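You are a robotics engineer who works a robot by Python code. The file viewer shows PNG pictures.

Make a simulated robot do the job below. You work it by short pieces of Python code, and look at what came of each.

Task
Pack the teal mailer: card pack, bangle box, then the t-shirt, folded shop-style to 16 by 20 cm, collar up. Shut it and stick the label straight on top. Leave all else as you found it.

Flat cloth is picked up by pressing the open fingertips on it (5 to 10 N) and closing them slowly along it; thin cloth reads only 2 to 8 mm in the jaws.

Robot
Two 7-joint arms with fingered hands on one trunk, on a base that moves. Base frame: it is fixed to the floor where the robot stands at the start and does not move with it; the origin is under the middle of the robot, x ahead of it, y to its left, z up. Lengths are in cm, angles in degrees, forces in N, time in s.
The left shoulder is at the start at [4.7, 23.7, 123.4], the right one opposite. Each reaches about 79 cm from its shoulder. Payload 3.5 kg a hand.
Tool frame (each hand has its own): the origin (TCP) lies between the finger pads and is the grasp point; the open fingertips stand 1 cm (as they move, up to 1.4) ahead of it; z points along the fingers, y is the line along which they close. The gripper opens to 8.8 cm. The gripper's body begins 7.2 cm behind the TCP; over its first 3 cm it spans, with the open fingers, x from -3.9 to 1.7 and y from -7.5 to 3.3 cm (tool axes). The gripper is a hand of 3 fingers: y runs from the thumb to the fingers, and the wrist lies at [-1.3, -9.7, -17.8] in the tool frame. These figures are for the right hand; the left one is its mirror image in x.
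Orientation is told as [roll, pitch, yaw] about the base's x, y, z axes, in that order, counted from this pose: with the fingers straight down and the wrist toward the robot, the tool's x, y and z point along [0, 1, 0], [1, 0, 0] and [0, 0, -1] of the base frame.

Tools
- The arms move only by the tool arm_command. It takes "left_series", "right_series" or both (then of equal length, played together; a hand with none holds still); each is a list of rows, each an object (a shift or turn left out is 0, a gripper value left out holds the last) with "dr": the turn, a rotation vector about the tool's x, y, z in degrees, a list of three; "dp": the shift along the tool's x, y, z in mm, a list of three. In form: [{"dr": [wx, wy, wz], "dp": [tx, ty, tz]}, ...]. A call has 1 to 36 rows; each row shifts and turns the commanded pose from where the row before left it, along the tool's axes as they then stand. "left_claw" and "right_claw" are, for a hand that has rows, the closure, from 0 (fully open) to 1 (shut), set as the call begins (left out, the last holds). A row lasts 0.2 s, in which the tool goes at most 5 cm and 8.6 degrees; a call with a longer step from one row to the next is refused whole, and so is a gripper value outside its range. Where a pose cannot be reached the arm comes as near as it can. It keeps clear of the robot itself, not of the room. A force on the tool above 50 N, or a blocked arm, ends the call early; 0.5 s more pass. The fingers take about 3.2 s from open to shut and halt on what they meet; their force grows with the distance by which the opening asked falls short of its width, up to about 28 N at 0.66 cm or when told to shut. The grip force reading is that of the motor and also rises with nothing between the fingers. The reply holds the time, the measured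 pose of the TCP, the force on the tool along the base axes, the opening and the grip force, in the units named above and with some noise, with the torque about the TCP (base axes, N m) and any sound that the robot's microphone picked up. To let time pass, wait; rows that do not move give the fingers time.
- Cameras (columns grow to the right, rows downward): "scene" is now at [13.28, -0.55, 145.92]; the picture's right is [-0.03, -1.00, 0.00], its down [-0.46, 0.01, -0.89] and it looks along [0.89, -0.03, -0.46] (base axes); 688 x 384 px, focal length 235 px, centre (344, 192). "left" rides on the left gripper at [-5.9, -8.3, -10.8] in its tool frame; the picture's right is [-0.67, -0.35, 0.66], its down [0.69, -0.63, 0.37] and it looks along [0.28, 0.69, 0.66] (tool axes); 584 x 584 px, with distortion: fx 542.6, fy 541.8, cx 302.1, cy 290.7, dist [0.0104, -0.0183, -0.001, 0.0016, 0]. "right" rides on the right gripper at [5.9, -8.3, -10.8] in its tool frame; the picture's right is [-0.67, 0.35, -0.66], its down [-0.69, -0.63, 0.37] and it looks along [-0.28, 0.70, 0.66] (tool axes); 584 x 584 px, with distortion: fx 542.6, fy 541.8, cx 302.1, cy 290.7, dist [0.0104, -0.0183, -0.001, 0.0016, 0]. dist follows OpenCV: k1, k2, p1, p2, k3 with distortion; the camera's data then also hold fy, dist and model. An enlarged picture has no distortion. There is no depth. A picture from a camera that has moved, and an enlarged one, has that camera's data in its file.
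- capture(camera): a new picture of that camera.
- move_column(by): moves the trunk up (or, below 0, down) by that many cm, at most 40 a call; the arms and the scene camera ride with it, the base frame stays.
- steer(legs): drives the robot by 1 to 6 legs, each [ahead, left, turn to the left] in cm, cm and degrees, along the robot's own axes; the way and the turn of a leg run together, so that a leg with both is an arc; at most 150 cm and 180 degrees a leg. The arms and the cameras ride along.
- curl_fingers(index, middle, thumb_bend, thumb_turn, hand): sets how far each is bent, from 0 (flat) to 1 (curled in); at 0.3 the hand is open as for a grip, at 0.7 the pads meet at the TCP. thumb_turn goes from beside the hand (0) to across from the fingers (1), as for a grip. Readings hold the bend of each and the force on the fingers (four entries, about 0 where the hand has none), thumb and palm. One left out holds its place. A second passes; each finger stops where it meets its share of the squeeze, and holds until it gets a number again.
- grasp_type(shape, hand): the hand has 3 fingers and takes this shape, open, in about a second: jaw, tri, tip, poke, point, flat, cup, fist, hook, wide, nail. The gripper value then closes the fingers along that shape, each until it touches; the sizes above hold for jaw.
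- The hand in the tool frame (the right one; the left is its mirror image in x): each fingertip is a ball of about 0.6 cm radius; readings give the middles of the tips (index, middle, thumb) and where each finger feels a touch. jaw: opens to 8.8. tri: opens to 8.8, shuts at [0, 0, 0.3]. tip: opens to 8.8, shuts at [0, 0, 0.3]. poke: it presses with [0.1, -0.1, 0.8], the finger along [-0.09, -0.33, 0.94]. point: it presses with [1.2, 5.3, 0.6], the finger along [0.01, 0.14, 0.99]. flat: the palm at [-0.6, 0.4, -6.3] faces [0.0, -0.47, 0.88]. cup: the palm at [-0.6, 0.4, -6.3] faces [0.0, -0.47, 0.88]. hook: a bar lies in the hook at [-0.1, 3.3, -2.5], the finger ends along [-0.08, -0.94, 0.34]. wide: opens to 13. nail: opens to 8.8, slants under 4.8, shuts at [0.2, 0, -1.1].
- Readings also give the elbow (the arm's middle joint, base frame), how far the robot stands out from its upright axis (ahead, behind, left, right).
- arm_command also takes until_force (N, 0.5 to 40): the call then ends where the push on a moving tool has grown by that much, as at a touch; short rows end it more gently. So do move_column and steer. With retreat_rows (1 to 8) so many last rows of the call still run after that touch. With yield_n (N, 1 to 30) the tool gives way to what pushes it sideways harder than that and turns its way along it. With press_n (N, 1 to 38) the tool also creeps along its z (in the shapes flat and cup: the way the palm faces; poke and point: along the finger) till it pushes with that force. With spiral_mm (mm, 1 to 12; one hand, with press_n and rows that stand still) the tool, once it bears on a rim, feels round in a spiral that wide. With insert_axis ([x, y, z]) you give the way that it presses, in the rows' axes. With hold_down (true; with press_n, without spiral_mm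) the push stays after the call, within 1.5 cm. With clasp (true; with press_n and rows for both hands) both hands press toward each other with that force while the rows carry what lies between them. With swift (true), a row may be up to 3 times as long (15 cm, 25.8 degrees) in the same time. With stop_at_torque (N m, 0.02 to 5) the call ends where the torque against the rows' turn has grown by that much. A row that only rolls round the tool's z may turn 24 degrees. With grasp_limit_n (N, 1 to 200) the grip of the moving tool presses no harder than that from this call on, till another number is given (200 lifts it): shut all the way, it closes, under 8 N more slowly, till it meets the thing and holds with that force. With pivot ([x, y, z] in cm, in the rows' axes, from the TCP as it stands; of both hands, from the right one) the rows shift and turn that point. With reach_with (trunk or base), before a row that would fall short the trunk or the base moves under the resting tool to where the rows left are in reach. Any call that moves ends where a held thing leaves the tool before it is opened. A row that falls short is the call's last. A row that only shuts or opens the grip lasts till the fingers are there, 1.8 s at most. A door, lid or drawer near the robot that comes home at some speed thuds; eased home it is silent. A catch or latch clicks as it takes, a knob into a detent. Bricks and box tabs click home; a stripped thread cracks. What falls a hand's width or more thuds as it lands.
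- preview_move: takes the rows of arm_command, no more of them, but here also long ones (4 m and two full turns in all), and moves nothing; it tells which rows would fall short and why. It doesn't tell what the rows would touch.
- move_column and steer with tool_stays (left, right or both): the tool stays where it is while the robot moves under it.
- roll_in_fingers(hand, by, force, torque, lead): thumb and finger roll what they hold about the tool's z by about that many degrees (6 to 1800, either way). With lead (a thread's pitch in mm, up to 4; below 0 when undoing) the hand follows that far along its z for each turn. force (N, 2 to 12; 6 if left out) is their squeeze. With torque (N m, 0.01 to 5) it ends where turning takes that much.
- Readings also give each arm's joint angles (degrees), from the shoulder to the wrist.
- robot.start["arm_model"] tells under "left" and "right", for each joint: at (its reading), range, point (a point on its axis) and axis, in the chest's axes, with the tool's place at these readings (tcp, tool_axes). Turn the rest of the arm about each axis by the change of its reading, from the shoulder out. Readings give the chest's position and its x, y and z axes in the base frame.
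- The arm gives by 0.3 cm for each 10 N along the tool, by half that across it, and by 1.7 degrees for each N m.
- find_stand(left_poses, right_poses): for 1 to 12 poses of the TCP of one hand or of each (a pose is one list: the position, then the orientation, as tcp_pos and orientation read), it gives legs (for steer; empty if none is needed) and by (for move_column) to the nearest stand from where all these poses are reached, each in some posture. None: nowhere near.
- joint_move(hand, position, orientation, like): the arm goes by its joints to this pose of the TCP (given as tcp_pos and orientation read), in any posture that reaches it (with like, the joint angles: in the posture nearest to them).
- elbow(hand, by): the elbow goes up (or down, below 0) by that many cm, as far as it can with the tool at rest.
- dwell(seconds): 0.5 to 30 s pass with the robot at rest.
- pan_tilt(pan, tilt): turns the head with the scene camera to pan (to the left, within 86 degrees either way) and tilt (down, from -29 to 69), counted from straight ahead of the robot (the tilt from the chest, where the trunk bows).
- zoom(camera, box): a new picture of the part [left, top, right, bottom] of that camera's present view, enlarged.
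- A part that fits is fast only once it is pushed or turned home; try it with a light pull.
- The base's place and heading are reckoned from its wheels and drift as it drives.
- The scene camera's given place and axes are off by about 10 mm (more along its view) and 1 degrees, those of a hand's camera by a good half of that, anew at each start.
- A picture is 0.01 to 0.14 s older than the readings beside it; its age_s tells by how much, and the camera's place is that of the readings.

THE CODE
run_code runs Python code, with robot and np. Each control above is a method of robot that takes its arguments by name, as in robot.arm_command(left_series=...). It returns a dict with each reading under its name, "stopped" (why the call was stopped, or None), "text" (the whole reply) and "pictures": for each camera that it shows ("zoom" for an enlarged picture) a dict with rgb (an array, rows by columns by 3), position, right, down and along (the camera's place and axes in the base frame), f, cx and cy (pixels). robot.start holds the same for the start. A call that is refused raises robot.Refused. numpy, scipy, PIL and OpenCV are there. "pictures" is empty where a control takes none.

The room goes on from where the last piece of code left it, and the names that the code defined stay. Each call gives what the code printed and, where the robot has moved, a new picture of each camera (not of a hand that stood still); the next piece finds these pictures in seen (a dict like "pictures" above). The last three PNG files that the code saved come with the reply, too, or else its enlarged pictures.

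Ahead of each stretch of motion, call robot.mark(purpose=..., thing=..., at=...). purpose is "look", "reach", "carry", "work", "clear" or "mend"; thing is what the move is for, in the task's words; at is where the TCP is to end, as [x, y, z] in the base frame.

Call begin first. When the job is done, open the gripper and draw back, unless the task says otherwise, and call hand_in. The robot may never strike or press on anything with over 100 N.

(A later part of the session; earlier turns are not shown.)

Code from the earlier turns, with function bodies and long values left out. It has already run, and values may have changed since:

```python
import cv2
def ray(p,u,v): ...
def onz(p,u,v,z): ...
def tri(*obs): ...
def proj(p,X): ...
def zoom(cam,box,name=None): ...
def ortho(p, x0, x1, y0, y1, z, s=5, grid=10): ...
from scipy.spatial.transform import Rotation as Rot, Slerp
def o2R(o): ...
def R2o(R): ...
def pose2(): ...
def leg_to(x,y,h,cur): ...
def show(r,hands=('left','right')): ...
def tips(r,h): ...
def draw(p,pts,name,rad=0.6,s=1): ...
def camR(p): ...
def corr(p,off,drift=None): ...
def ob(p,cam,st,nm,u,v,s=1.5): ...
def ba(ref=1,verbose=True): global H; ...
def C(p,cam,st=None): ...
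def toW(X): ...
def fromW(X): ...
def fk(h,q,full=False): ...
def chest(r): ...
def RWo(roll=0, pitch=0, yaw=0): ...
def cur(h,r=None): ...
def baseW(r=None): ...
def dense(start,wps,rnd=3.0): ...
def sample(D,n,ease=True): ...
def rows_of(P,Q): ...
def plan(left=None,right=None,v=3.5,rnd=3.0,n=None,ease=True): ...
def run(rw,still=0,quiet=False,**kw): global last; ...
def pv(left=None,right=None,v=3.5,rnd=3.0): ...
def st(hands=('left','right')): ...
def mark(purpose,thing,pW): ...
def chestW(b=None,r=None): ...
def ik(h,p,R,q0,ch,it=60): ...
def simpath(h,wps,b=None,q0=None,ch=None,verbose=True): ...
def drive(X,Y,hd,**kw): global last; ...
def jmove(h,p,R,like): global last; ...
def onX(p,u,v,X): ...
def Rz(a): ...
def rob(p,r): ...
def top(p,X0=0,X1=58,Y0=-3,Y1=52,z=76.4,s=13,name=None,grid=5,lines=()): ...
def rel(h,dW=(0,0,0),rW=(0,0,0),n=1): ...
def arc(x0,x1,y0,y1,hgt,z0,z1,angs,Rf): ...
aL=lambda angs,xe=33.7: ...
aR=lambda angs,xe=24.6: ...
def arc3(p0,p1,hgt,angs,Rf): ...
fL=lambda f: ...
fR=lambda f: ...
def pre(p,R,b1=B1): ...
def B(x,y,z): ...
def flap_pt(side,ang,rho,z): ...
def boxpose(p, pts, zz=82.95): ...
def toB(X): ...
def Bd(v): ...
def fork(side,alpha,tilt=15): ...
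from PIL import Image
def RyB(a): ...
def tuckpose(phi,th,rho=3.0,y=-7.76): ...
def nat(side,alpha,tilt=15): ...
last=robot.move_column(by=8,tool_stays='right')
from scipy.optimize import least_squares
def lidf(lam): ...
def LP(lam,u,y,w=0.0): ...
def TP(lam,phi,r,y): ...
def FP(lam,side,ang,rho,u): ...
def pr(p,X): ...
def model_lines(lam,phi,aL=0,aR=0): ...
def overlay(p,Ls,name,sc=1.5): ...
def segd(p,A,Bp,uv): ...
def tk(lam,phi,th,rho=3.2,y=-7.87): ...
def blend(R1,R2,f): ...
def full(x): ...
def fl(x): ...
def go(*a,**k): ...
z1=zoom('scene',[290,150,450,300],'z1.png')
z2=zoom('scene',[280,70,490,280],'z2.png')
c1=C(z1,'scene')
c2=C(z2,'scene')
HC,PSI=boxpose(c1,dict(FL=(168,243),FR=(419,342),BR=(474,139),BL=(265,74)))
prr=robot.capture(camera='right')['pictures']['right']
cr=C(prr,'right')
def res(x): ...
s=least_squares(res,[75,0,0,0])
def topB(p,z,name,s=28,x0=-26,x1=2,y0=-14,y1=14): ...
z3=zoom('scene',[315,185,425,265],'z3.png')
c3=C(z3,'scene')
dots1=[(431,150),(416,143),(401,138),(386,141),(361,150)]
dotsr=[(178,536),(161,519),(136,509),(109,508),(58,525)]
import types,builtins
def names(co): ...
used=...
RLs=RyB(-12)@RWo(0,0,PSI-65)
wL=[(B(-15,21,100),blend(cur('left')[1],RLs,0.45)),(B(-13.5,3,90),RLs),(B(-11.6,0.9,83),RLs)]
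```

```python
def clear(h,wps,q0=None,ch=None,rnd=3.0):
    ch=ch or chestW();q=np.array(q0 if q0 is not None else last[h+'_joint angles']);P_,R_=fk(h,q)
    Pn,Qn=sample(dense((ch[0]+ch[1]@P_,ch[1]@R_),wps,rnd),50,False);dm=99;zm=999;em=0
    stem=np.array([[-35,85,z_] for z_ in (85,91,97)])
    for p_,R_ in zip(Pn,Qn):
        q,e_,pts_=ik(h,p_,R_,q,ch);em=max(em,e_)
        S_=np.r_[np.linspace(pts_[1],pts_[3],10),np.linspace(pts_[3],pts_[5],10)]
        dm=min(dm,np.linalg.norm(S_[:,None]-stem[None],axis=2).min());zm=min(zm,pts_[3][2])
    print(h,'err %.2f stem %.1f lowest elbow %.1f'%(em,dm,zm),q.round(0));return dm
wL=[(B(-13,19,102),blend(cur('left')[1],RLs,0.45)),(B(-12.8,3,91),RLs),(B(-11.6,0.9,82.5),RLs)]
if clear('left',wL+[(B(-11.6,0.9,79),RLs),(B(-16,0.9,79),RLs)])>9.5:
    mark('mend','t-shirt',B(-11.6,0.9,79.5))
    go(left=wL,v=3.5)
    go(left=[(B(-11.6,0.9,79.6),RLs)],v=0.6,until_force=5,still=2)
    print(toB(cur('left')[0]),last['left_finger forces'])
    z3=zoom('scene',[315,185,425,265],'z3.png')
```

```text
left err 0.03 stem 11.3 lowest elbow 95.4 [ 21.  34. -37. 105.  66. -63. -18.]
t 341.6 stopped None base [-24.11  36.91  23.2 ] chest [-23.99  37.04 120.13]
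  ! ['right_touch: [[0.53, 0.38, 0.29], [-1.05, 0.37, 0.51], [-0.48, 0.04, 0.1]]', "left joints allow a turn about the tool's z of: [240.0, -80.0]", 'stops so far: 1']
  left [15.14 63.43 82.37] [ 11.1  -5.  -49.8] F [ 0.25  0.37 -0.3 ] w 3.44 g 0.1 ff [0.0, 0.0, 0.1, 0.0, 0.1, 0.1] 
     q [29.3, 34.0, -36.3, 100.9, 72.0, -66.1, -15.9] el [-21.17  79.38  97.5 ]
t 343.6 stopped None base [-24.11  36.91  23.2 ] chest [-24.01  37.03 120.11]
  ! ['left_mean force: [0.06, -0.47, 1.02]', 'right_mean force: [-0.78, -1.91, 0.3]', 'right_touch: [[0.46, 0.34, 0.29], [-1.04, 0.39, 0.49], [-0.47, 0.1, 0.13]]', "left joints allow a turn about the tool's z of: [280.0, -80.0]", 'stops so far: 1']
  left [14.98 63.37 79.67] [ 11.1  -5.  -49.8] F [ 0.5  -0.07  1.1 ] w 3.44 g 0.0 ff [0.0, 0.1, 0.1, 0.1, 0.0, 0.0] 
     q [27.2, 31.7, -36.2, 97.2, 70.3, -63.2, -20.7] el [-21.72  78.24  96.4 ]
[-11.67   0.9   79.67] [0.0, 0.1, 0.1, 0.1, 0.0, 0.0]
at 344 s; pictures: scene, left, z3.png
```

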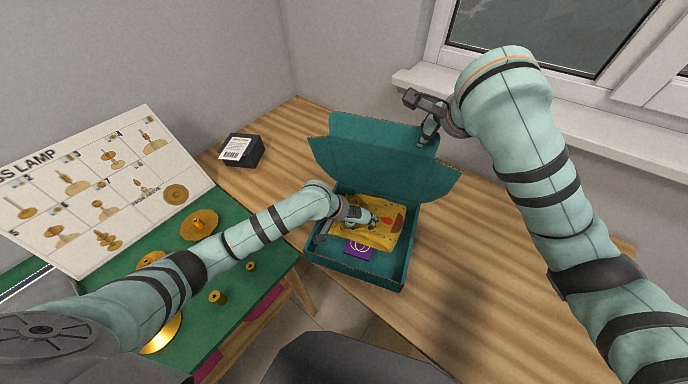

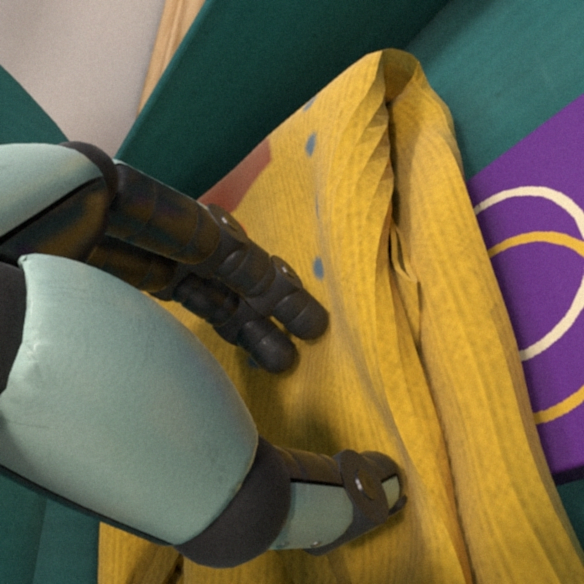

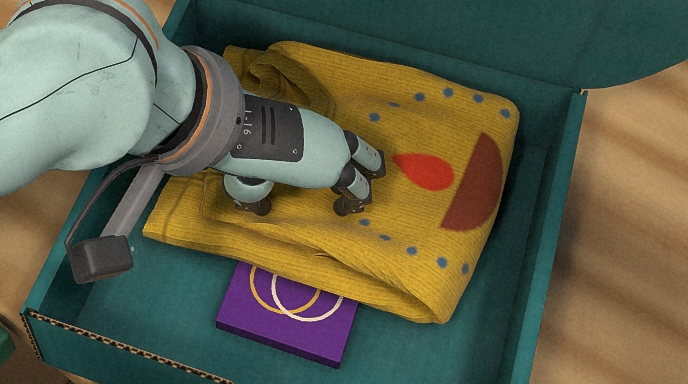

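```python
mark('mend','t-shirt',B(-14.2,0.9,79.35))
go(left=[(B(-11.8,0.9,79.35),RLs),(B(-14.2,0.9,79.35),RLs)],v=0.5,rnd=0.2,until_force=9,still=2)
print(toB(cur('left')[0]),last['left_finger forces'])
z3=zoom('scene',[310,185,425,295],'z3.png')
```

```text
t 345.8 stopped None base [-24.11  36.91  23.2 ] chest [-24.01  37.02 120.11]
  ! ['left_mean force: [1.06, -1.3, 2.83]', 'right_mean force: [-0.91, -1.96, 0.23]', 'right_touch: [[0.55, 0.31, 0.38], [-1.04, 0.36, 0.55], [-0.55, 0.06, 0.13]]', "left joints allow a turn about the tool's z of: [290.0, -70.0]", 'stops so far: 1']
  left [12.61 62.71 79.46] [ 10.7  -5.  -49.8] F [1.41 0.72 2.9 ] w 3.55 g 0.1 ff [0.1, 0.1, 0.0, 0.0, 0.0, 0.0] 
     q [23.7, 33.3, -36.5, 102.1, 68.5, -63.4, -18.5] el [-23.82  78.42  96.  ]
[-14.13   0.91  79.46] [0.1, 0.1, 0.0, 0.0, 0.0, 0.0]
at 346 s; pictures: scene, left, z3.png
```

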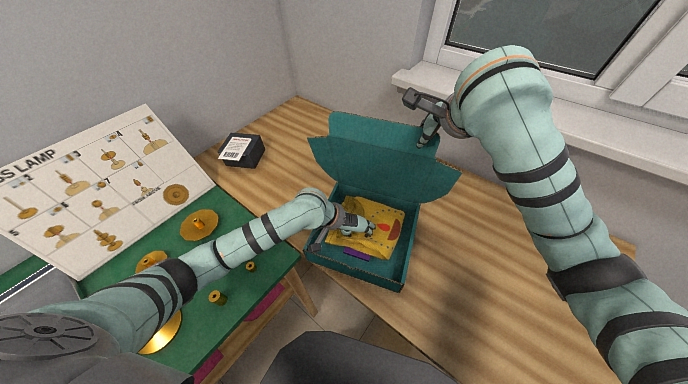

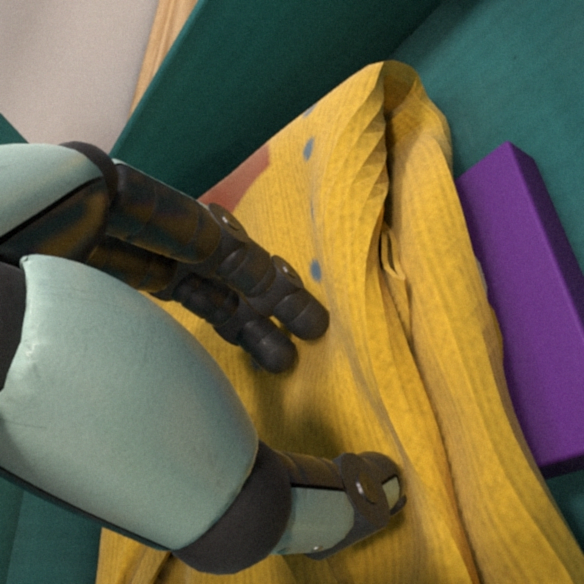

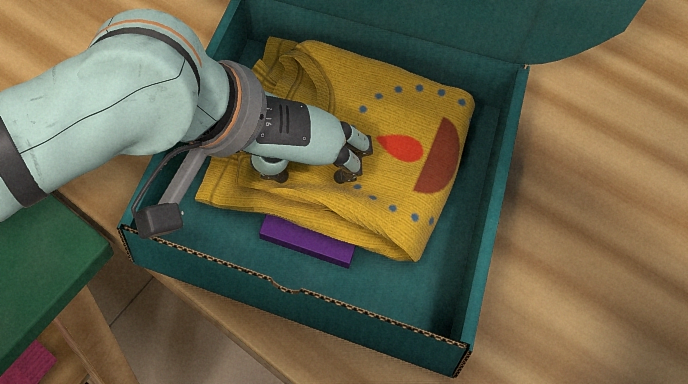

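```python
mark('mend','t-shirt',B(-16,0.9,79.35))
go(left=[(B(-16.0,0.9,79.35),RLs)],v=0.5,until_force=9,quiet=True)
wL=[(B(-15.8,0.9,83),RLs),(B(-14.5,4,92),RLs),(B(-13,19,102),blend(nat(1,0,25),RLs,0.5)),(B(-8,23.5,102),nat(1,0,25))]
if clear('left',wL)>9.5:
    mark('clear','t-shirt',wL[-1][0])
    go(left=wL,v=3.5,rnd=2)
z1=zoom('scene',[290,150,450,300],'z1.png')
z3=zoom('scene',[310,185,425,295],'z3.png')
```

```text
left err 0.03 stem 11.5 lowest elbow 95.7 [ 28.  59. -11.  79. 141. -68.  24.]
t 352.7 stopped None base [-24.11  36.91  23.2 ] chest [-24.04  37.13 120.12]
  ! ['right_touch: [[0.39, 0.3, 0.29], [-1.17, 0.27, 0.44], [-0.43, 0.13, 0.08]]', "left joints allow a turn about the tool's z of: [60.0, -110.0]", 'stops so far: 1']
  left [ 12.35  85.96 101.91] [-65.2  -0.4  15.6] F [ 1.35 -1.19  1.1 ] w 3.4 g 0.1 ff [0.0, 0.0, 0.0, 0.0, 0.0, 0.0] 
     q [26.6, 59.6, -11.1, 80.6, 141.8, -67.4, 23.4] el [-28.19  87.98 106.8 ]
at 353 s; pictures: scene, left, z1.png, z3.png
```

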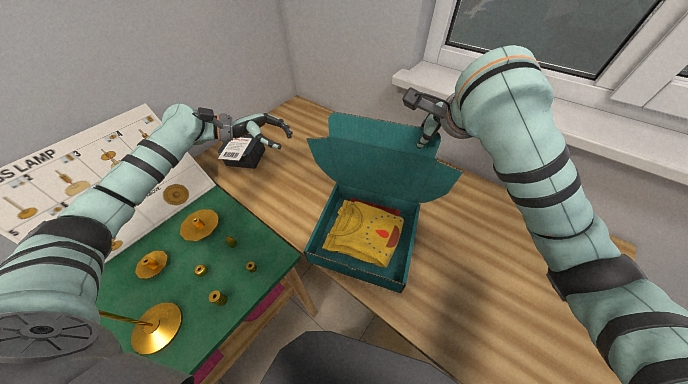

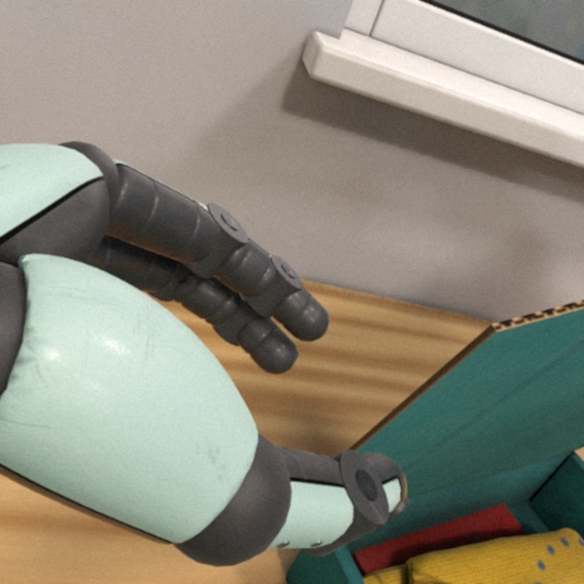

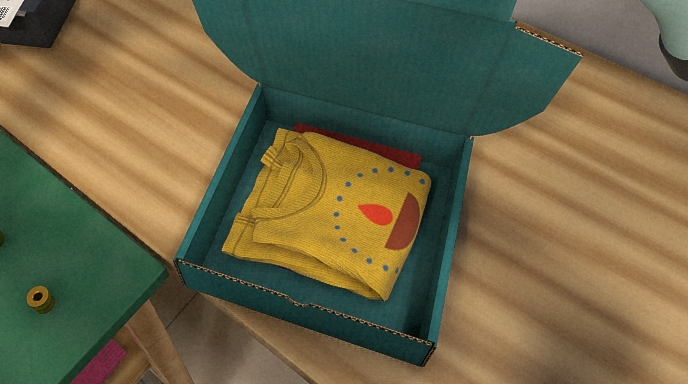

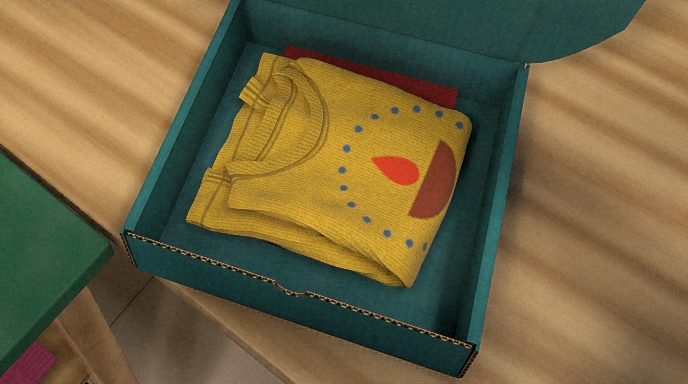

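```python
c1=C(z1,'scene');c3=C(z3,'scene')
HC,PSI=boxpose(c3,dict(FL=(121,231),FR=(477,346),BR=(530,66)));print(HC,PSI)
HC,PSI=boxpose(c1,dict(FL=(174,259),FR=(436,344),BR=(473,137),BL=(259,83)));print(HC,PSI)
topB(c3,79.5,'t1.png')
z2=zoom('scene',[280,70,490,280],'z2.png');c2=C(z2,'scene')
prr=robot.capture(camera='right')['pictures']['right'];cr=C(prr,'right')
overlay(cr,model_lines(76,-13),'o2.png',1.2)
print(toB(cur('right')[0]),toB(TP(76,-13,3.3,-7.5)))
```

```text
corners [[-1.16, 69.83], [7.62, 45.55], [30.06, 53.32]] res 0.21 centre [14.53 61.61]
[25.86 65.57  0.  ] 19.26026453784637
corners [[-1.15, 69.83], [7.62, 45.46], [30.12, 53.47], [21.56, 77.72]] res 0.16 centre [14.51 61.61]
[25.82 65.62  0.  ] 19.50550717655406
[ -5.8   -7.34 108.74] [ -5.78  -7.5  109.2 ]
at 353 s; pictures: t1.png, z2.png, o2.png
```

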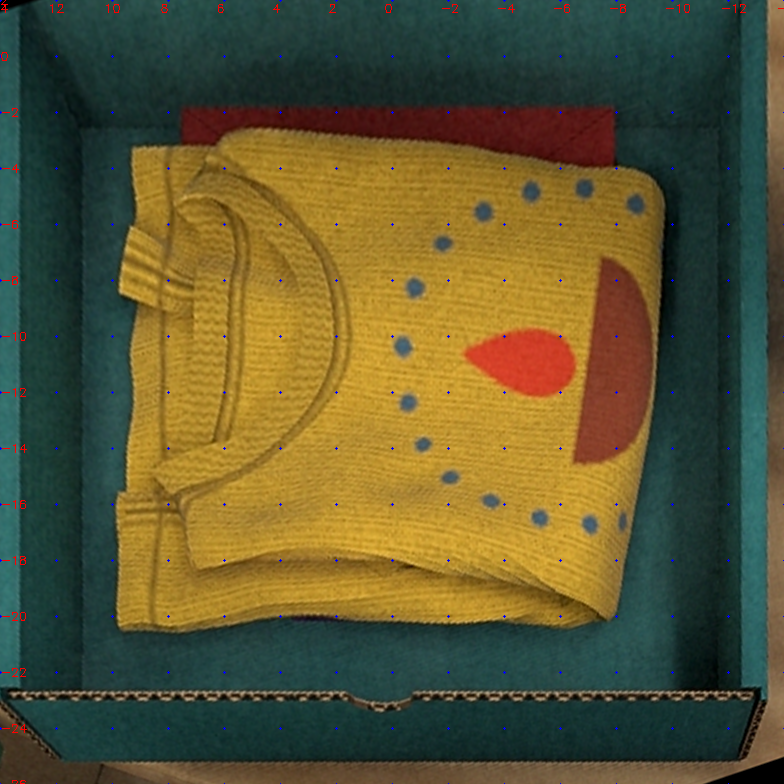

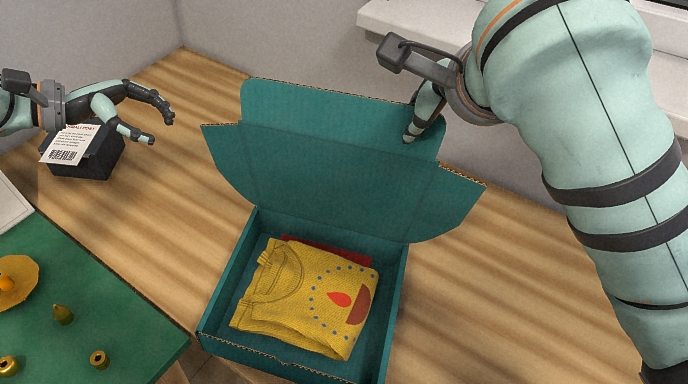

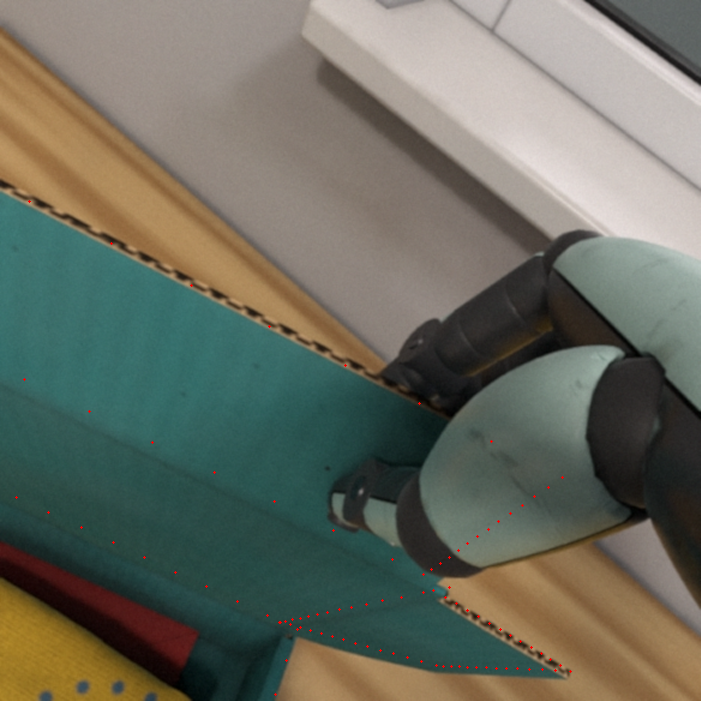

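```python
def tk2(lam,phi,th,roll,rho=2.87,y=-7.34): return TP(lam,phi,rho,y),RyB(-th)@RWo(roll,0,PSI-3)
print(toB(tk2(76,-13,0,20)[0]),toB(cur('right')[0]))
wps=[tk2(*a) for a in [(76,0,30,28),(76,20,58,37),(77,50,78,46),(78,80,95,52)]]
wps2=[tk2(*a) for a in [(79,110,112,52),(80,146,131,52)]]
simpath('right',wps+wps2)
for p_,R_ in wps+wps2: print('tcp',toB(p_).round(1),'wr',toB(p_+R_@[-1.3,-9.7,-17.8]).round(1),'cam',toB(p_+R_@[5.9,-8.3,-10.8]).round(1))
r=pv(right=wps+wps2,rnd=0.3)
```

```text
[ -5.77  -7.34 108.77] [ -5.8   -7.34 108.74]
right [ 22.23  56.56 108.68] err 0.01 q [ 48.  27. -41. 125.  30. -96. 106.] sh [-10.  17. 120.] el [ 14.  18. 102.] wr [ 10.  43. 117.]
right [ 21.37  56.25 108.28] err 0.01 q [ 39.  35. -52. 124. -24. -61. 115.] sh [-10.  17. 120.] el [ 12.  12. 100.] wr [  9.  40. 107.]
right [ 20.85  56.07 107.3 ] err 0.01 q [ 36.  37. -56. 111. -76. -47. 149.] sh [-10.  17. 120.] el [ 11.  11. 100.] wr [ 13.  39. 100.]
right [ 20.94  56.1  105.98] err 0.97 q [ 48.  40. -71.  99. -90. -67. 172.] sh [-10.  17. 120.] el [ 15.  12. 104.] wr [16. 40. 95.]
right [ 21.7   56.37 104.69] err 3.04 q [ 59.  39. -88.  89. -84. -88. 172.] sh [-10.  17. 121.] el [ 15.  14. 104.] wr [19. 40. 93.]
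right [ 23.3   56.94 103.62] err 4.82 q [  66.   35.  -97.   75.  -84. -103.  172.] sh [-10.  18. 121.] el [ 17.  17. 107.] wr [24. 41. 92.]
tcp [ -6.4  -7.3 108.7] wr [-22.8 -16.3 116.7] cam [-19.7  -6.8 115.2]
tcp [ -7.3  -7.3 108.3] wr [-24.2 -18.6 106.7] cam [-22.1  -8.7 107.6]
tcp [ -7.9  -7.3 107.3] wr [-21.2 -20.5  99.5] cam [-21.1 -10.6 101.4]
tcp [ -7.8  -7.3 106. ] wr [-16.8 -21.6  94.7] cam [-18.3 -11.8  96.5]
tcp [ -7.   -7.3 104.7] wr [-12.3 -21.6  91.3] cam [-14.2 -11.8  92.5]
tcp [ -5.3  -7.3 103.6] wr [ -5.9 -21.6  89.2] cam [ -8.2 -11.8  89.8]
preview 22 right hand would fall short: row 16, 17, 18, 19, 20, 21 (row 16: joint 7 at its end (1 is at the shoulder); short by 0.5 cm and 6.0 degrees; another posture of the arm reaches the last pose; with reach_with the robot looks for a place from which the rows are in reach)
right fingertips at the last pose, as now bent (base frame): [[103.4, -46.2, 104.0], [103.2, -47.4, 104.9], [103.2, -47.3, 103.7]]
at 353 s; pictures: scene
```

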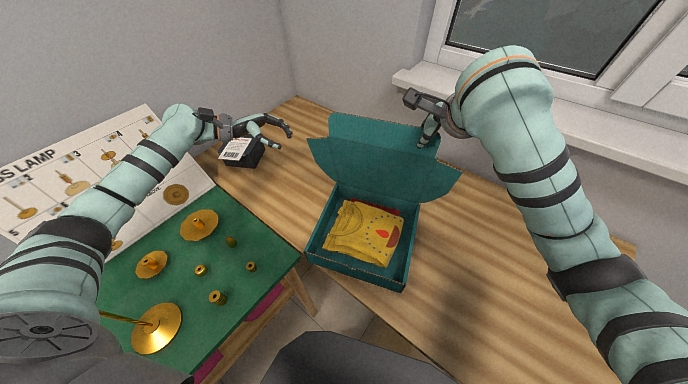

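```python
def tk2(lam,phi,th,roll,dy=-3,rho=2.87,y=-7.34): return TP(lam,phi,rho,y),Rz(dy)@RyB(-th)@RWo(roll,0,PSI)
for rl in [(40,52,56,56,54,52),(45,60,62,60,56,52),(35,48,52,52,52,52)]:
  for dy in(-4,-10,-15):
    A=[(76,0,30),(76,20,58),(77,50,78),(78,80,95),(79,110,112),(80,146,131)]
    W_=[tk2(*a,r_,dy) for a,r_ in zip(A,rl)]
    print(rl,dy,end=' ');clear('right',W_,rnd=0.3)
```

```text
(40, 52, 56, 56, 54, 52) -4 right err 0.03 stem 66.4 lowest elbow 90.4 [ 33.  -0.  -6.  60. -62.  97. -12.]
(40, 52, 56, 56, 54, 52) -10 right err 1.07 stem 64.4 lowest elbow 98.0 [  61.   33.  -89.   71.  -90. -101.  172.]
(40, 52, 56, 56, 54, 52) -15 right err 0.03 stem 62.7 lowest elbow 101.0 [  52.   30.  -74.   70. -105.  -92.  172.]
(45, 60, 62, 60, 56, 52) -4 right err 0.01 stem 67.5 lowest elbow 91.2 [ 33.   4. -13.  60. -53.  94. -15.]
(45, 60, 62, 60, 56, 52) -10 right err 0.03 stem 65.5 lowest elbow 90.3 [ 29.  -4.  -2.  65. -65.  92. -12.]
(45, 60, 62, 60, 56, 52) -15 right err 0.03 stem 63.9 lowest elbow 98.7 [  54.   31.  -77.   70. -103.  -94.  171.]
(35, 48, 52, 52, 52, 52) -4 right err 2.72 stem 65.4 lowest elbow 94.3 [ 63.  34. -91.  74. -90. -99. 172.]
(35, 48, 52, 52, 52, 52) -10 right err 1.18 stem 63.4 lowest elbow 100.8 [  61.   33.  -89.   72.  -90. -100.  171.]
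(35, 48, 52, 52, 52, 52) -15 right err 0.00 stem 61.7 lowest elbow 102.0 [ 56.  31. -82.  70. -97. -97. 171.]
at 353 s; pictures: none, as the robot has not moved
```

```python
A=[(76,0,30),(76,20,58),(77,50,78),(78,80,95),(79,110,112),(80,146,131)]
WT=[tk2(*a,r_,-3) for a,r_ in zip(A,(45,59,61,59,56,52))]
simpath('right',WT)
r=pv(right=WT,rnd=0.3)
if 'every row' in r['text']:
    mark('work','tuck flap of the teal mailer',WT[3][0])
    go(right=WT[:4],v=3.0,rnd=0.3,until_force=28,still=2)
    z1=zoom('scene',[290,150,450,300],'z1.png')
    z2=zoom('scene',[280,70,490,280],'z2.png');overlay(C(z2,'scene'),model_lines(78,80),'o1.png')
```

```text
right [ 22.23  56.56 108.68] err 0.01 q [ 38.  27. -33. 125.  25. -71.  95.] sh [-10.  17. 120.] el [11. 15. 98.] wr [ 12.  40. 114.]
right [ 21.37  56.25 108.28] err 0.01 q [ 24.  25. -31. 116. -16. -15.  83.] sh [-10.  17. 120.] el [ 5. 12. 95.] wr [ 14.  38. 104.]
right [ 20.85  56.07 107.3 ] err 0.01 q [ 18.  14. -23. 106. -35.  19.  63.] sh [-11.  17. 120.] el [ 0. 15. 92.] wr [16. 38. 99.]
right [ 20.94  56.1  105.98] err 0.03 q [ 18.   7. -18.  95. -41.  43.  40.] sh [-11.  17. 120.] el [-1. 18. 91.] wr [19. 39. 96.]
right [ 21.7   56.37 104.69] err 0.03 q [ 23.   5. -15.  81. -46.  67.  15.] sh [-11.  17. 120.] el [ 1. 21. 92.] wr [22. 40. 92.]
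right [ 23.3   56.94 103.62] err 0.01 q [ 34.   5. -14.  59. -51.  95. -16.] sh [-10.  17. 120.] el [ 5. 24. 95.] wr [26. 42. 90.]
preview 23 every row is in reach
right fingertips at the last pose, as now bent (base frame): [[103.5, -46.2, 103.9], [103.2, -47.3, 104.9], [103.2, -47.3, 103.7]]
t 357.3 stopped None base [-24.11  36.91  23.2 ] chest [-24.07  37.1  120.15]
  ! ['left_mean force: [-0.7, -1.72, 0.73]', 'right_mean force: [-0.71, -1.83, 1.02]', 'right_touch: [[0.51, 0.41, 0.3], [-0.85, 0.09, 0.45], [-0.44, 0.04, 0.17]]', "right joints allow a turn about the tool's z of: [70.0, -180.0]", 'stops so far: 1']
  right [ 20.9   56.12 105.95] [-123.1  -85.8 -161.1] F [ 1.7  -0.83  1.1 ] w 0.0 g 27.9 ff [22.9, 5.9, 0.0, 0.1, 30.0, 0.0] 
     q [17.7, 7.3, -17.9, 95.8, -41.9, 42.6, 41.2] el [-1.3  18.11 91.2 ]
at 357 s; pictures: scene, right, z1.png, z2.png, o1.png
```

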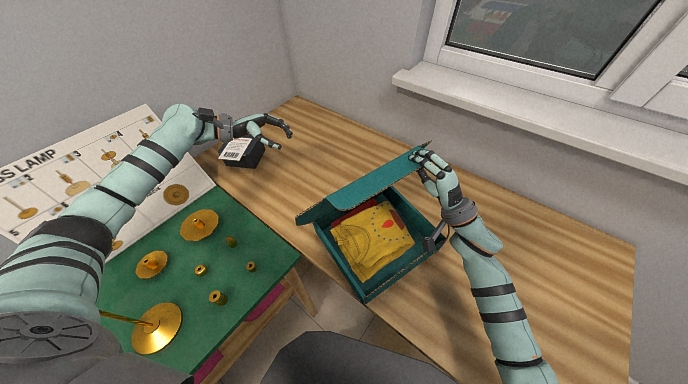

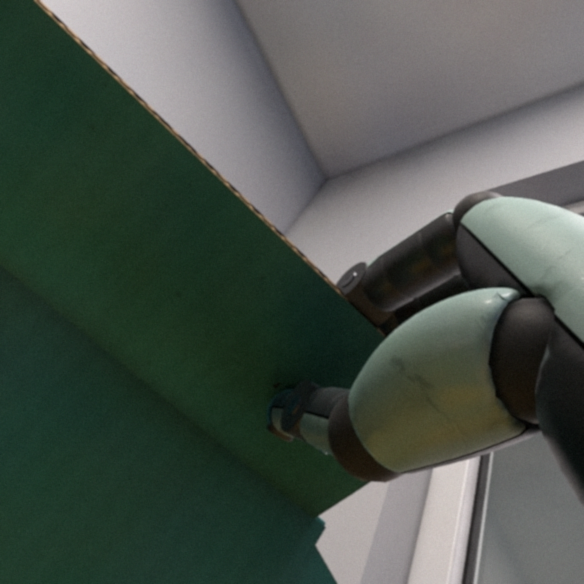

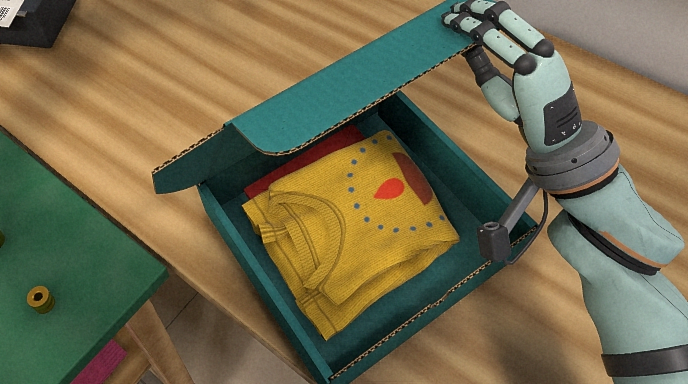

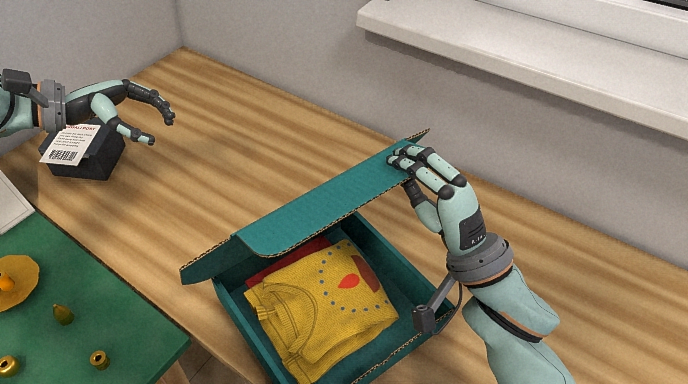

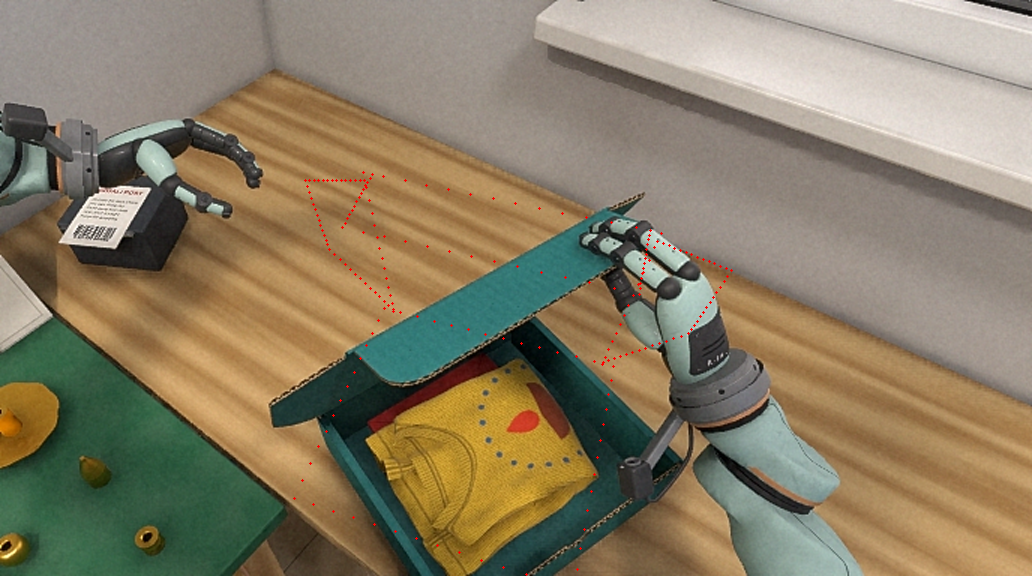

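```python
z1=zoom('scene',[285,135,455,315],'z1.png');c1=C(z1,'scene')
z2=zoom('scene',[290,195,400,310],'z2.png');c2=C(z2,'scene')
z3=zoom('scene',[370,130,480,260],'z3.png');c3=C(z3,'scene')
```

```text
at 357 s; pictures: z1.png, z2.png, z3.png
```

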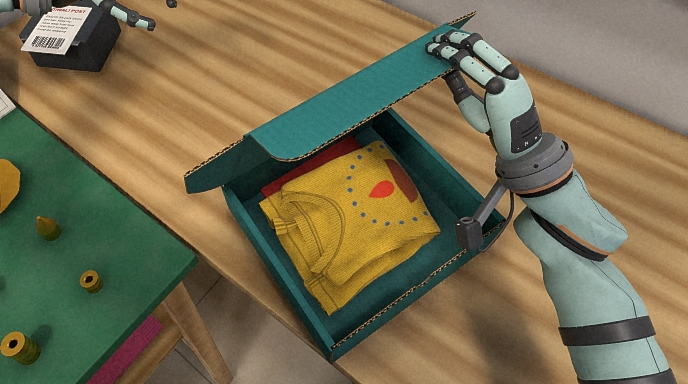

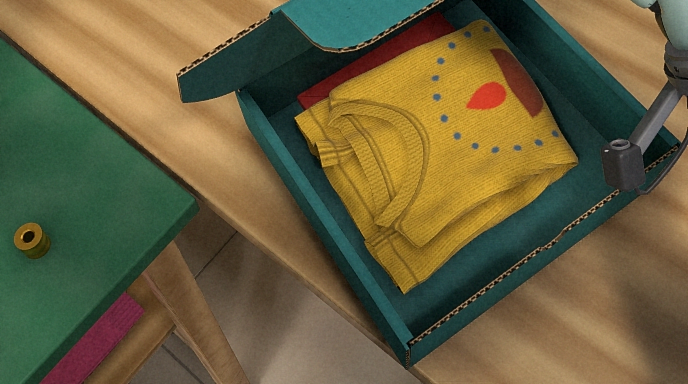

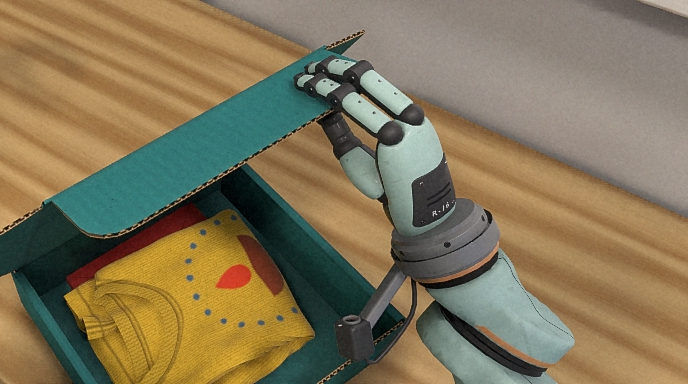

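```python
prr=robot.capture(camera='right')['pictures']['right'];cr=C(prr,'right')
def res(x):
    Pb,Lp,Tp,Fp=full(x)
    O=[(c2,Pb(-24.05,12.9,82.95),(405,346)),(c2,Pb(-24.05,12.9,76.1),(408,367)),(c2,Pb(.1,12.9,82.95),(235,92)),(c2,Fp(1,5.8,20.95),(178,74)),(c3,Fp(-1,5.8,20.95),(364,32)),(c2,Lp(23.65,11.7),(272,11))]
    p=cur('right')[0];o=Tp(0,0);er=Tp(1,0)-o;ey=Tp(0,1)-o
    return np.r_[np.concatenate([(pr(c,P)[0]-uv) for c,P,uv in O]),[segd(c3,Tp(6.3,10),Tp(6.3,-10),q) for q in[(130,231),(310,122)]],[segd(c3,Tp(0,10),Tp(0,-10),q) for q in[(52,198),(320,50)]],
      [segd(c2,Pb(-24.05,12.9,82.95),Pb(-24.05,-12.9,82.95),q) for q in[(600,205),(670,152)]],
      [0.3*segd(cr,Tp(6.3,10),Tp(6.3,-10),q) for q in[(40,3),(330,282)]],0.5*x[8],0.5*x[9],5*(p-o)@np.cross(er,ey),10*(min(Pb(a,b,76.1)[2] for a in(-24,0) for b in(-12.9,12.9))-76.1)]
s=least_squares(res,[16,66,83,70,0,0,80,80,0,0]);X6=s.x;print(s.x.round(1),s.fun.round(1))
Pb,Lp,Tp,Fp=full(X6)
print('bottom',[Pb(a,b,76.1).round(1) for a,b in[(-24,12.9),(-24,-12.9),(0,-12.9),(0,12.9)]],'centre',Pb(-12,0,76.1))
overlay(c1,fl(X6),'o1.png');overlay(cr,fl(X6),'o3.png',1.2)
p,Rn=cur('right');o=Tp(0,0);er=Tp(1,0)-o;ey=Tp(0,1)-o;print('pinch r,y,n',(p-o)@er,(p-o)@ey,(p-o)@np.cross(er,ey))
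print('tool z in tuck frame',Rn[:,2]@er,Rn[:,2]@ey,Rn[:,2]@np.cross(er,ey),'tool y',Rn[:,1]@er,Rn[:,1]@ey,Rn[:,1]@np.cross(er,ey))
```

```text
[18.8 70.  83.3 71.7  1.1 -2.5 64.9 46.4  0.   0.4] [ 1.5  0.7 -1.1  2.5 -0.2 -2.9  0.9 -0.5 -0.1 -0.  -0.2  1.   0.6 -1.1
  0.   1.   1.2  0.2  0.1  0.2  0.   0.2  1.5 -1.8]
bottom [array([-0.7, 51.1, 76.4]), array([23.7, 43. , 77.5]), array([31.3, 65.8, 77.1]), array([ 6.8, 73.8, 75.9])] centre [15.27 58.42 76.71]
pinch r,y,n 2.98685581250336 -7.353659254500433 0.29846030338242635
tool z in tuck frame -0.9246625255494902 0.06948419216832197 -0.37439439216307724 tool y 0.37617703713631717 0.014146236869590196 -0.9264398095471592
at 357 s; pictures: o1.png, o3.png
```

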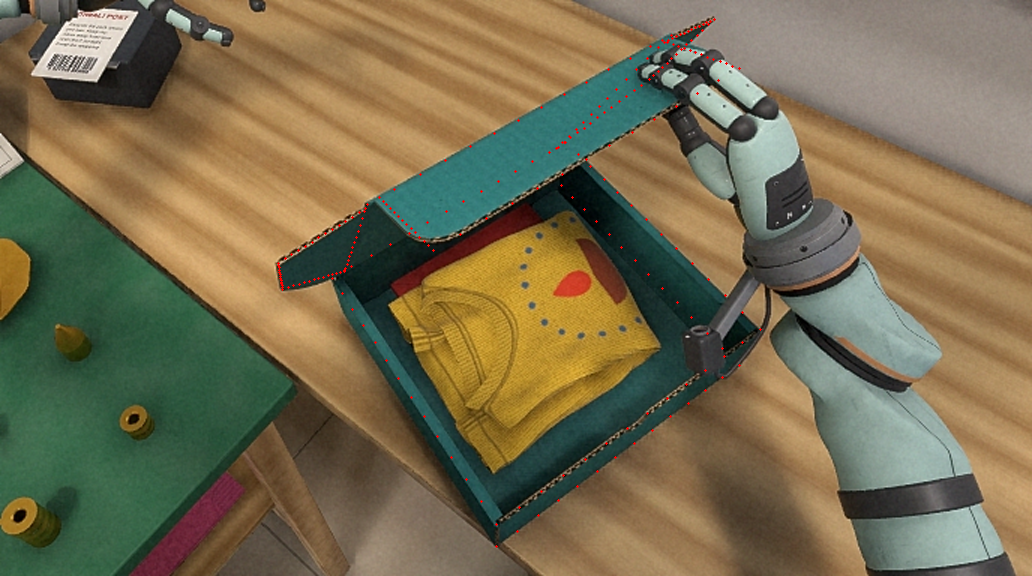

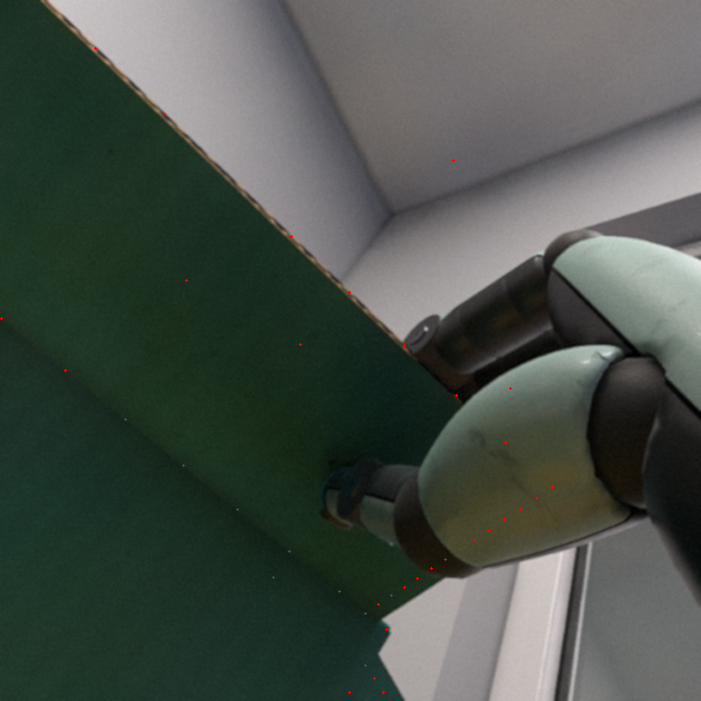

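```python
PSI_n=22.0;cen=np.array([16.5,62.0,0])
HC_old=np.r_[X6[:2],0];PSI_old=X6[3]
HC=cen+Rz(PSI_n)@[12,0,0];PSI=PSI_n
pR,RR=cur('right')
cen_old=HC_old+Rz(PSI_old)@[-12,0,0]
def carry(f):
    Q=Rz((PSI_n-PSI_old)*f);return cen_old+(cen-cen_old)*f+Q@(pR-cen_old)-[0,0,0.15*f],Q@RR
wR=[carry(f) for f in(.25,.5,.75,1)]
print(toB(wR[-1][0]),R2o(Rz(-PSI)@wR[-1][1]))
def tk3(lam,phi,th,rho=2.95,y=-7.35): return TP(lam,phi,rho,y),RyB(-th)@RWo(4,0,PSI)
print(np.degrees(Rot.from_matrix(tk3(65,46,93)[1]@wR[-1][1].T).as_rotvec()),toB(tk3(65,46.4,93)[0]))
W2=[tk3(*a) for a in[(80,55,85),(97,70,80),(100,100,92),(102,125,102),(102,147,109)]]
simpath('right',wR+W2)
for p_,R_ in W2: print('tcp',toB(p_).round(1),'wr',toB(p_+R_@[-1.3,-9.7,-17.8]).round(1),'cam',toB(p_+R_@[5.9,-8.3,-10.8]).round(1))
r=pv(right=wR+W2,rnd=0.5)
RLw=RWo(-35,0,PSI)
wL=[(B(-20,19,97),RWo(-48,0,PSI)),(B(-23.9,10.5,87.5),RLw),(B(-23.9,8.0,81.6),RLw)]
simpath('left',wL);clear('left',wL)
p_,R_=wL[-1];print('wr',toB(p_+R_@[1.3,-9.7,-17.8]).round(1),'cam',toB(p_+R_@[-5.9,-8.3,-10.8]).round(1))
```

```text
[-12.55  -6.37 105.8 ] [-123.1   -85.8   127.17]
[3.28 0.82 0.02] [-12.79  -7.35 105.33]
right [ 20.59  55.75 105.91] err 0.01 q [ 11.  -0. -17. 101. -44.  35.  34.] sh [-11.  17. 120.] el [-6. 20. 90.] wr [14. 39. 96.]
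right [ 20.03  55.56 105.87] err 0.01 q [  4. -10. -16. 104. -47.  32.  23.] sh [-11.  17. 120.] el [-12.  23.  90.] wr [11. 41. 96.]
right [ 19.28  55.6  105.84] err 0.02 q [ -3. -23. -16. 104. -50.  34.   8.] sh [-11.  17. 120.] el [-17.  28.  92.] wr [ 7. 43. 96.]
right [ 18.38  55.89 105.8 ] err 0.02 q [ -5. -23. -24. 102. -18.  34. -34.] sh [-11.  17. 120.] el [-18.  28.  93.] wr [ 4. 47. 96.]
right [ 24.09  57.14 107.49] err 0.03 q [  7. -23. -19. 101.  11.  20. -49.] sh [-11.  17. 120.] el [-13.  30.  93.] wr [ 8. 48. 99.]
right [ 30.61  59.78 107.76] err 0.03 q [ 22. -23.  -9.  91.  32.  16. -64.] sh [-11.  17. 120.] el [-7. 32. 94.] wr [ 14.  50. 101.]
right [ 31.45  60.11 106.24] err 0.02 q [ 29. -10. -18.  76.  23.  43. -57.] sh [-10.  17. 120.] el [-1. 29. 94.] wr [16. 51. 96.]
right [ 32.42  60.51 104.93] err 0.03 q [ 37.  -6. -22.  59.  12.  66. -54.] sh [-10.  17. 120.] el [ 3. 29. 96.] wr [19. 52. 92.]
right [ 33.    60.74 104.  ] err 0.03 q [ 45.  -6. -23.  40.   4.  87. -55.] sh [-10.  17. 120.] el [ 5. 32. 98.] wr [21. 53. 89.]
tcp [ -6.8  -7.4 107.5] wr [-25.2  -9.9  99.4] cam [-18.6  -2.2 100.2]
tcp [  0.3  -7.3 107.8] wr [-18.8  -9.9 101.3] cam [-12.2  -2.2 101.5]
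tcp [  1.2  -7.3 106.2] wr [-16.2  -9.9  95.9] cam [-9.7 -2.2 97.6]
tcp [  2.2  -7.4 104.9] wr [-13.1  -9.9  91.8] cam [-7.  -2.2 94.5]
tcp [  2.8  -7.4 104. ] wr [-10.7  -9.9  89.1] cam [-5.  -2.2 92.5]
preview 18 every row is in reach
right fingertips at the last pose, as now bent (base frame): [[108.8, -55.8, 104.8], [107.7, -56.8, 104.9], [108.1, -56.4, 103.9]]
left [ 1.97 76.62 97.  ] err 0.03 q [ -4.  77.  -8. 123. 102. -32.  42.] sh [-30.  61. 120.] el [-41.  88. 112.] wr [-12.  86. 108.]
left [ 1.53 67.28 87.5 ] err 0.03 q [ -1.  55. -24. 132.  51. -53.  73.] sh [-30.  61. 120.] el [-39.  83. 101.] wr [-12.  74. 101.]
left [ 2.47 64.96 81.6 ] err 0.01 q [ -1.  46. -30. 123.  42. -48.  68.] sh [-30.  61. 120.] el [-38.  80.  98.] wr [-11.  72.  95.]
left err 0.03 stem 5.0 lowest elbow 97.6 [ -2.  46. -29. 123.  43. -48.  68.]
wr [-33.6  19.3  95.4] cam [-32.2   9.4  93.8]
at 357 s; pictures: scene
```

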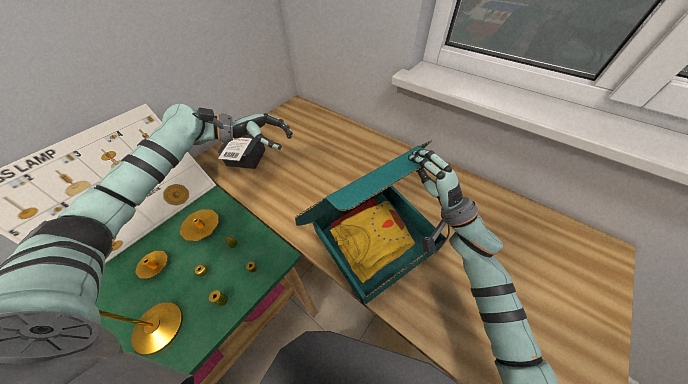

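```python
for xb in(-15,-18):
  for pit,ro in((0,0),(15,0),(10,-10),(-10,0)):
    RLw=RWo(ro,pit,PSI-90)
    wL=[(B(xb,20,95),blend(cur('left')[1],RLw,0.6)),(B(xb,12.4,86),RLw),(B(xb,12.4,81.6),RLw)]
    p_,R_=wL[-1];print(xb,pit,ro,'wr',toB(p_+R_@[1.3,-9.7,-17.8]).round(1),'cam',toB(p_+R_@[-5.9,-8.3,-10.8]).round(1),end=' ');clear('left',wL)
print(toB(cur('left')[0]))
```

```text
-15 0 0 wr [-13.7  22.1  99.4] cam [-20.9  20.7  92.4] left err 0.02 stem 11.7 lowest elbow 98.9 [ 29.  38. -25.  88. 106. -95. -38.]
-15 15 0 wr [-13.7  17.2 101.3] cam [-20.9  17.6  94.2] left err 0.02 stem 12.3 lowest elbow 100.8 [ 35.  40. -35.  92.  97. -98. -24.]
-15 10 -10 wr [-10.6  18.9 100.3] cam [-18.9  18.5  94.5] left err 0.02 stem 12.3 lowest elbow 101.0 [  38.   38.  -33.   82.  109. -104.  -24.]
-15 -10 0 wr [-13.7  25.   97.4] cam [-20.9  22.4  90.8] left err 0.02 stem 10.1 lowest elbow 97.7 [ 26.  36. -19.  84. 114. -96. -46.]
-18 0 0 wr [-16.7  22.1  99.4] cam [-23.9  20.7  92.4] left err 0.02 stem 9.6 lowest elbow 98.4 [ 24.  40. -24.  96. 105. -94. -35.]
-18 15 0 wr [-16.7  17.2 101.3] cam [-23.9  17.6  94.2] left err 0.02 stem 12.3 lowest elbow 100.3 [ 31.  42. -35. 100.  96. -98. -20.]
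-18 10 -10 wr [-13.6  18.9 100.3] cam [-21.9  18.5  94.5] left err 0.02 stem 12.2 lowest elbow 100.4 [  34.   40.  -33.   90.  108. -103.  -20.]
-18 -10 0 wr [-16.7  25.   97.4] cam [-23.9  22.4  90.8] left err 0.02 stem 7.8 lowest elbow 97.1 [ 21.  37. -18.  91. 113. -95. -44.]
[ -6.86  23.79 101.9 ]
at 357 s; pictures: none, as the robot has not moved
```

```python
mark('mend','teal mailer',wR[-1][0])
go(right=wR,v=2.0,rnd=0.5,still=2)
z1=zoom('scene',[290,150,450,300],'z1.png')
z2=zoom('scene',[280,90,490,300],'z2.png');overlay(C(z2,'scene'),model_lines(65,46),'o1.png')
```

```text
t 362.7 stopped None base [-24.11  36.91  23.2 ] chest [-24.1   37.07 120.08]
  ! ['left_mean force: [-0.47, -1.33, 0.17]', 'right_mean force: [-1.38, -0.38, 2.55]', 'right_touch: [[0.52, 0.44, 0.21], [-0.72, 0.35, 0.35], [-0.46, 0.01, 0.24]]', "right joints allow a turn about the tool's z of: [50.0, -60.0]", 'stops so far: 1']
  right [ 18.39  55.86 105.85] [-130.9  -85.7  157. ] F [-0.3  -2.28  2.2 ] w 0.0 g 27.6 ff [23.1, 6.3, 0.0, 0.0, 28.7, 0.0] 
     q [22.0, 11.2, -52.4, 103.3, 53.1, 65.7, -100.3] el [ 0.22 18.11 91.7 ]
at 363 s; pictures: scene, right, z1.png, z2.png, o1.png
```

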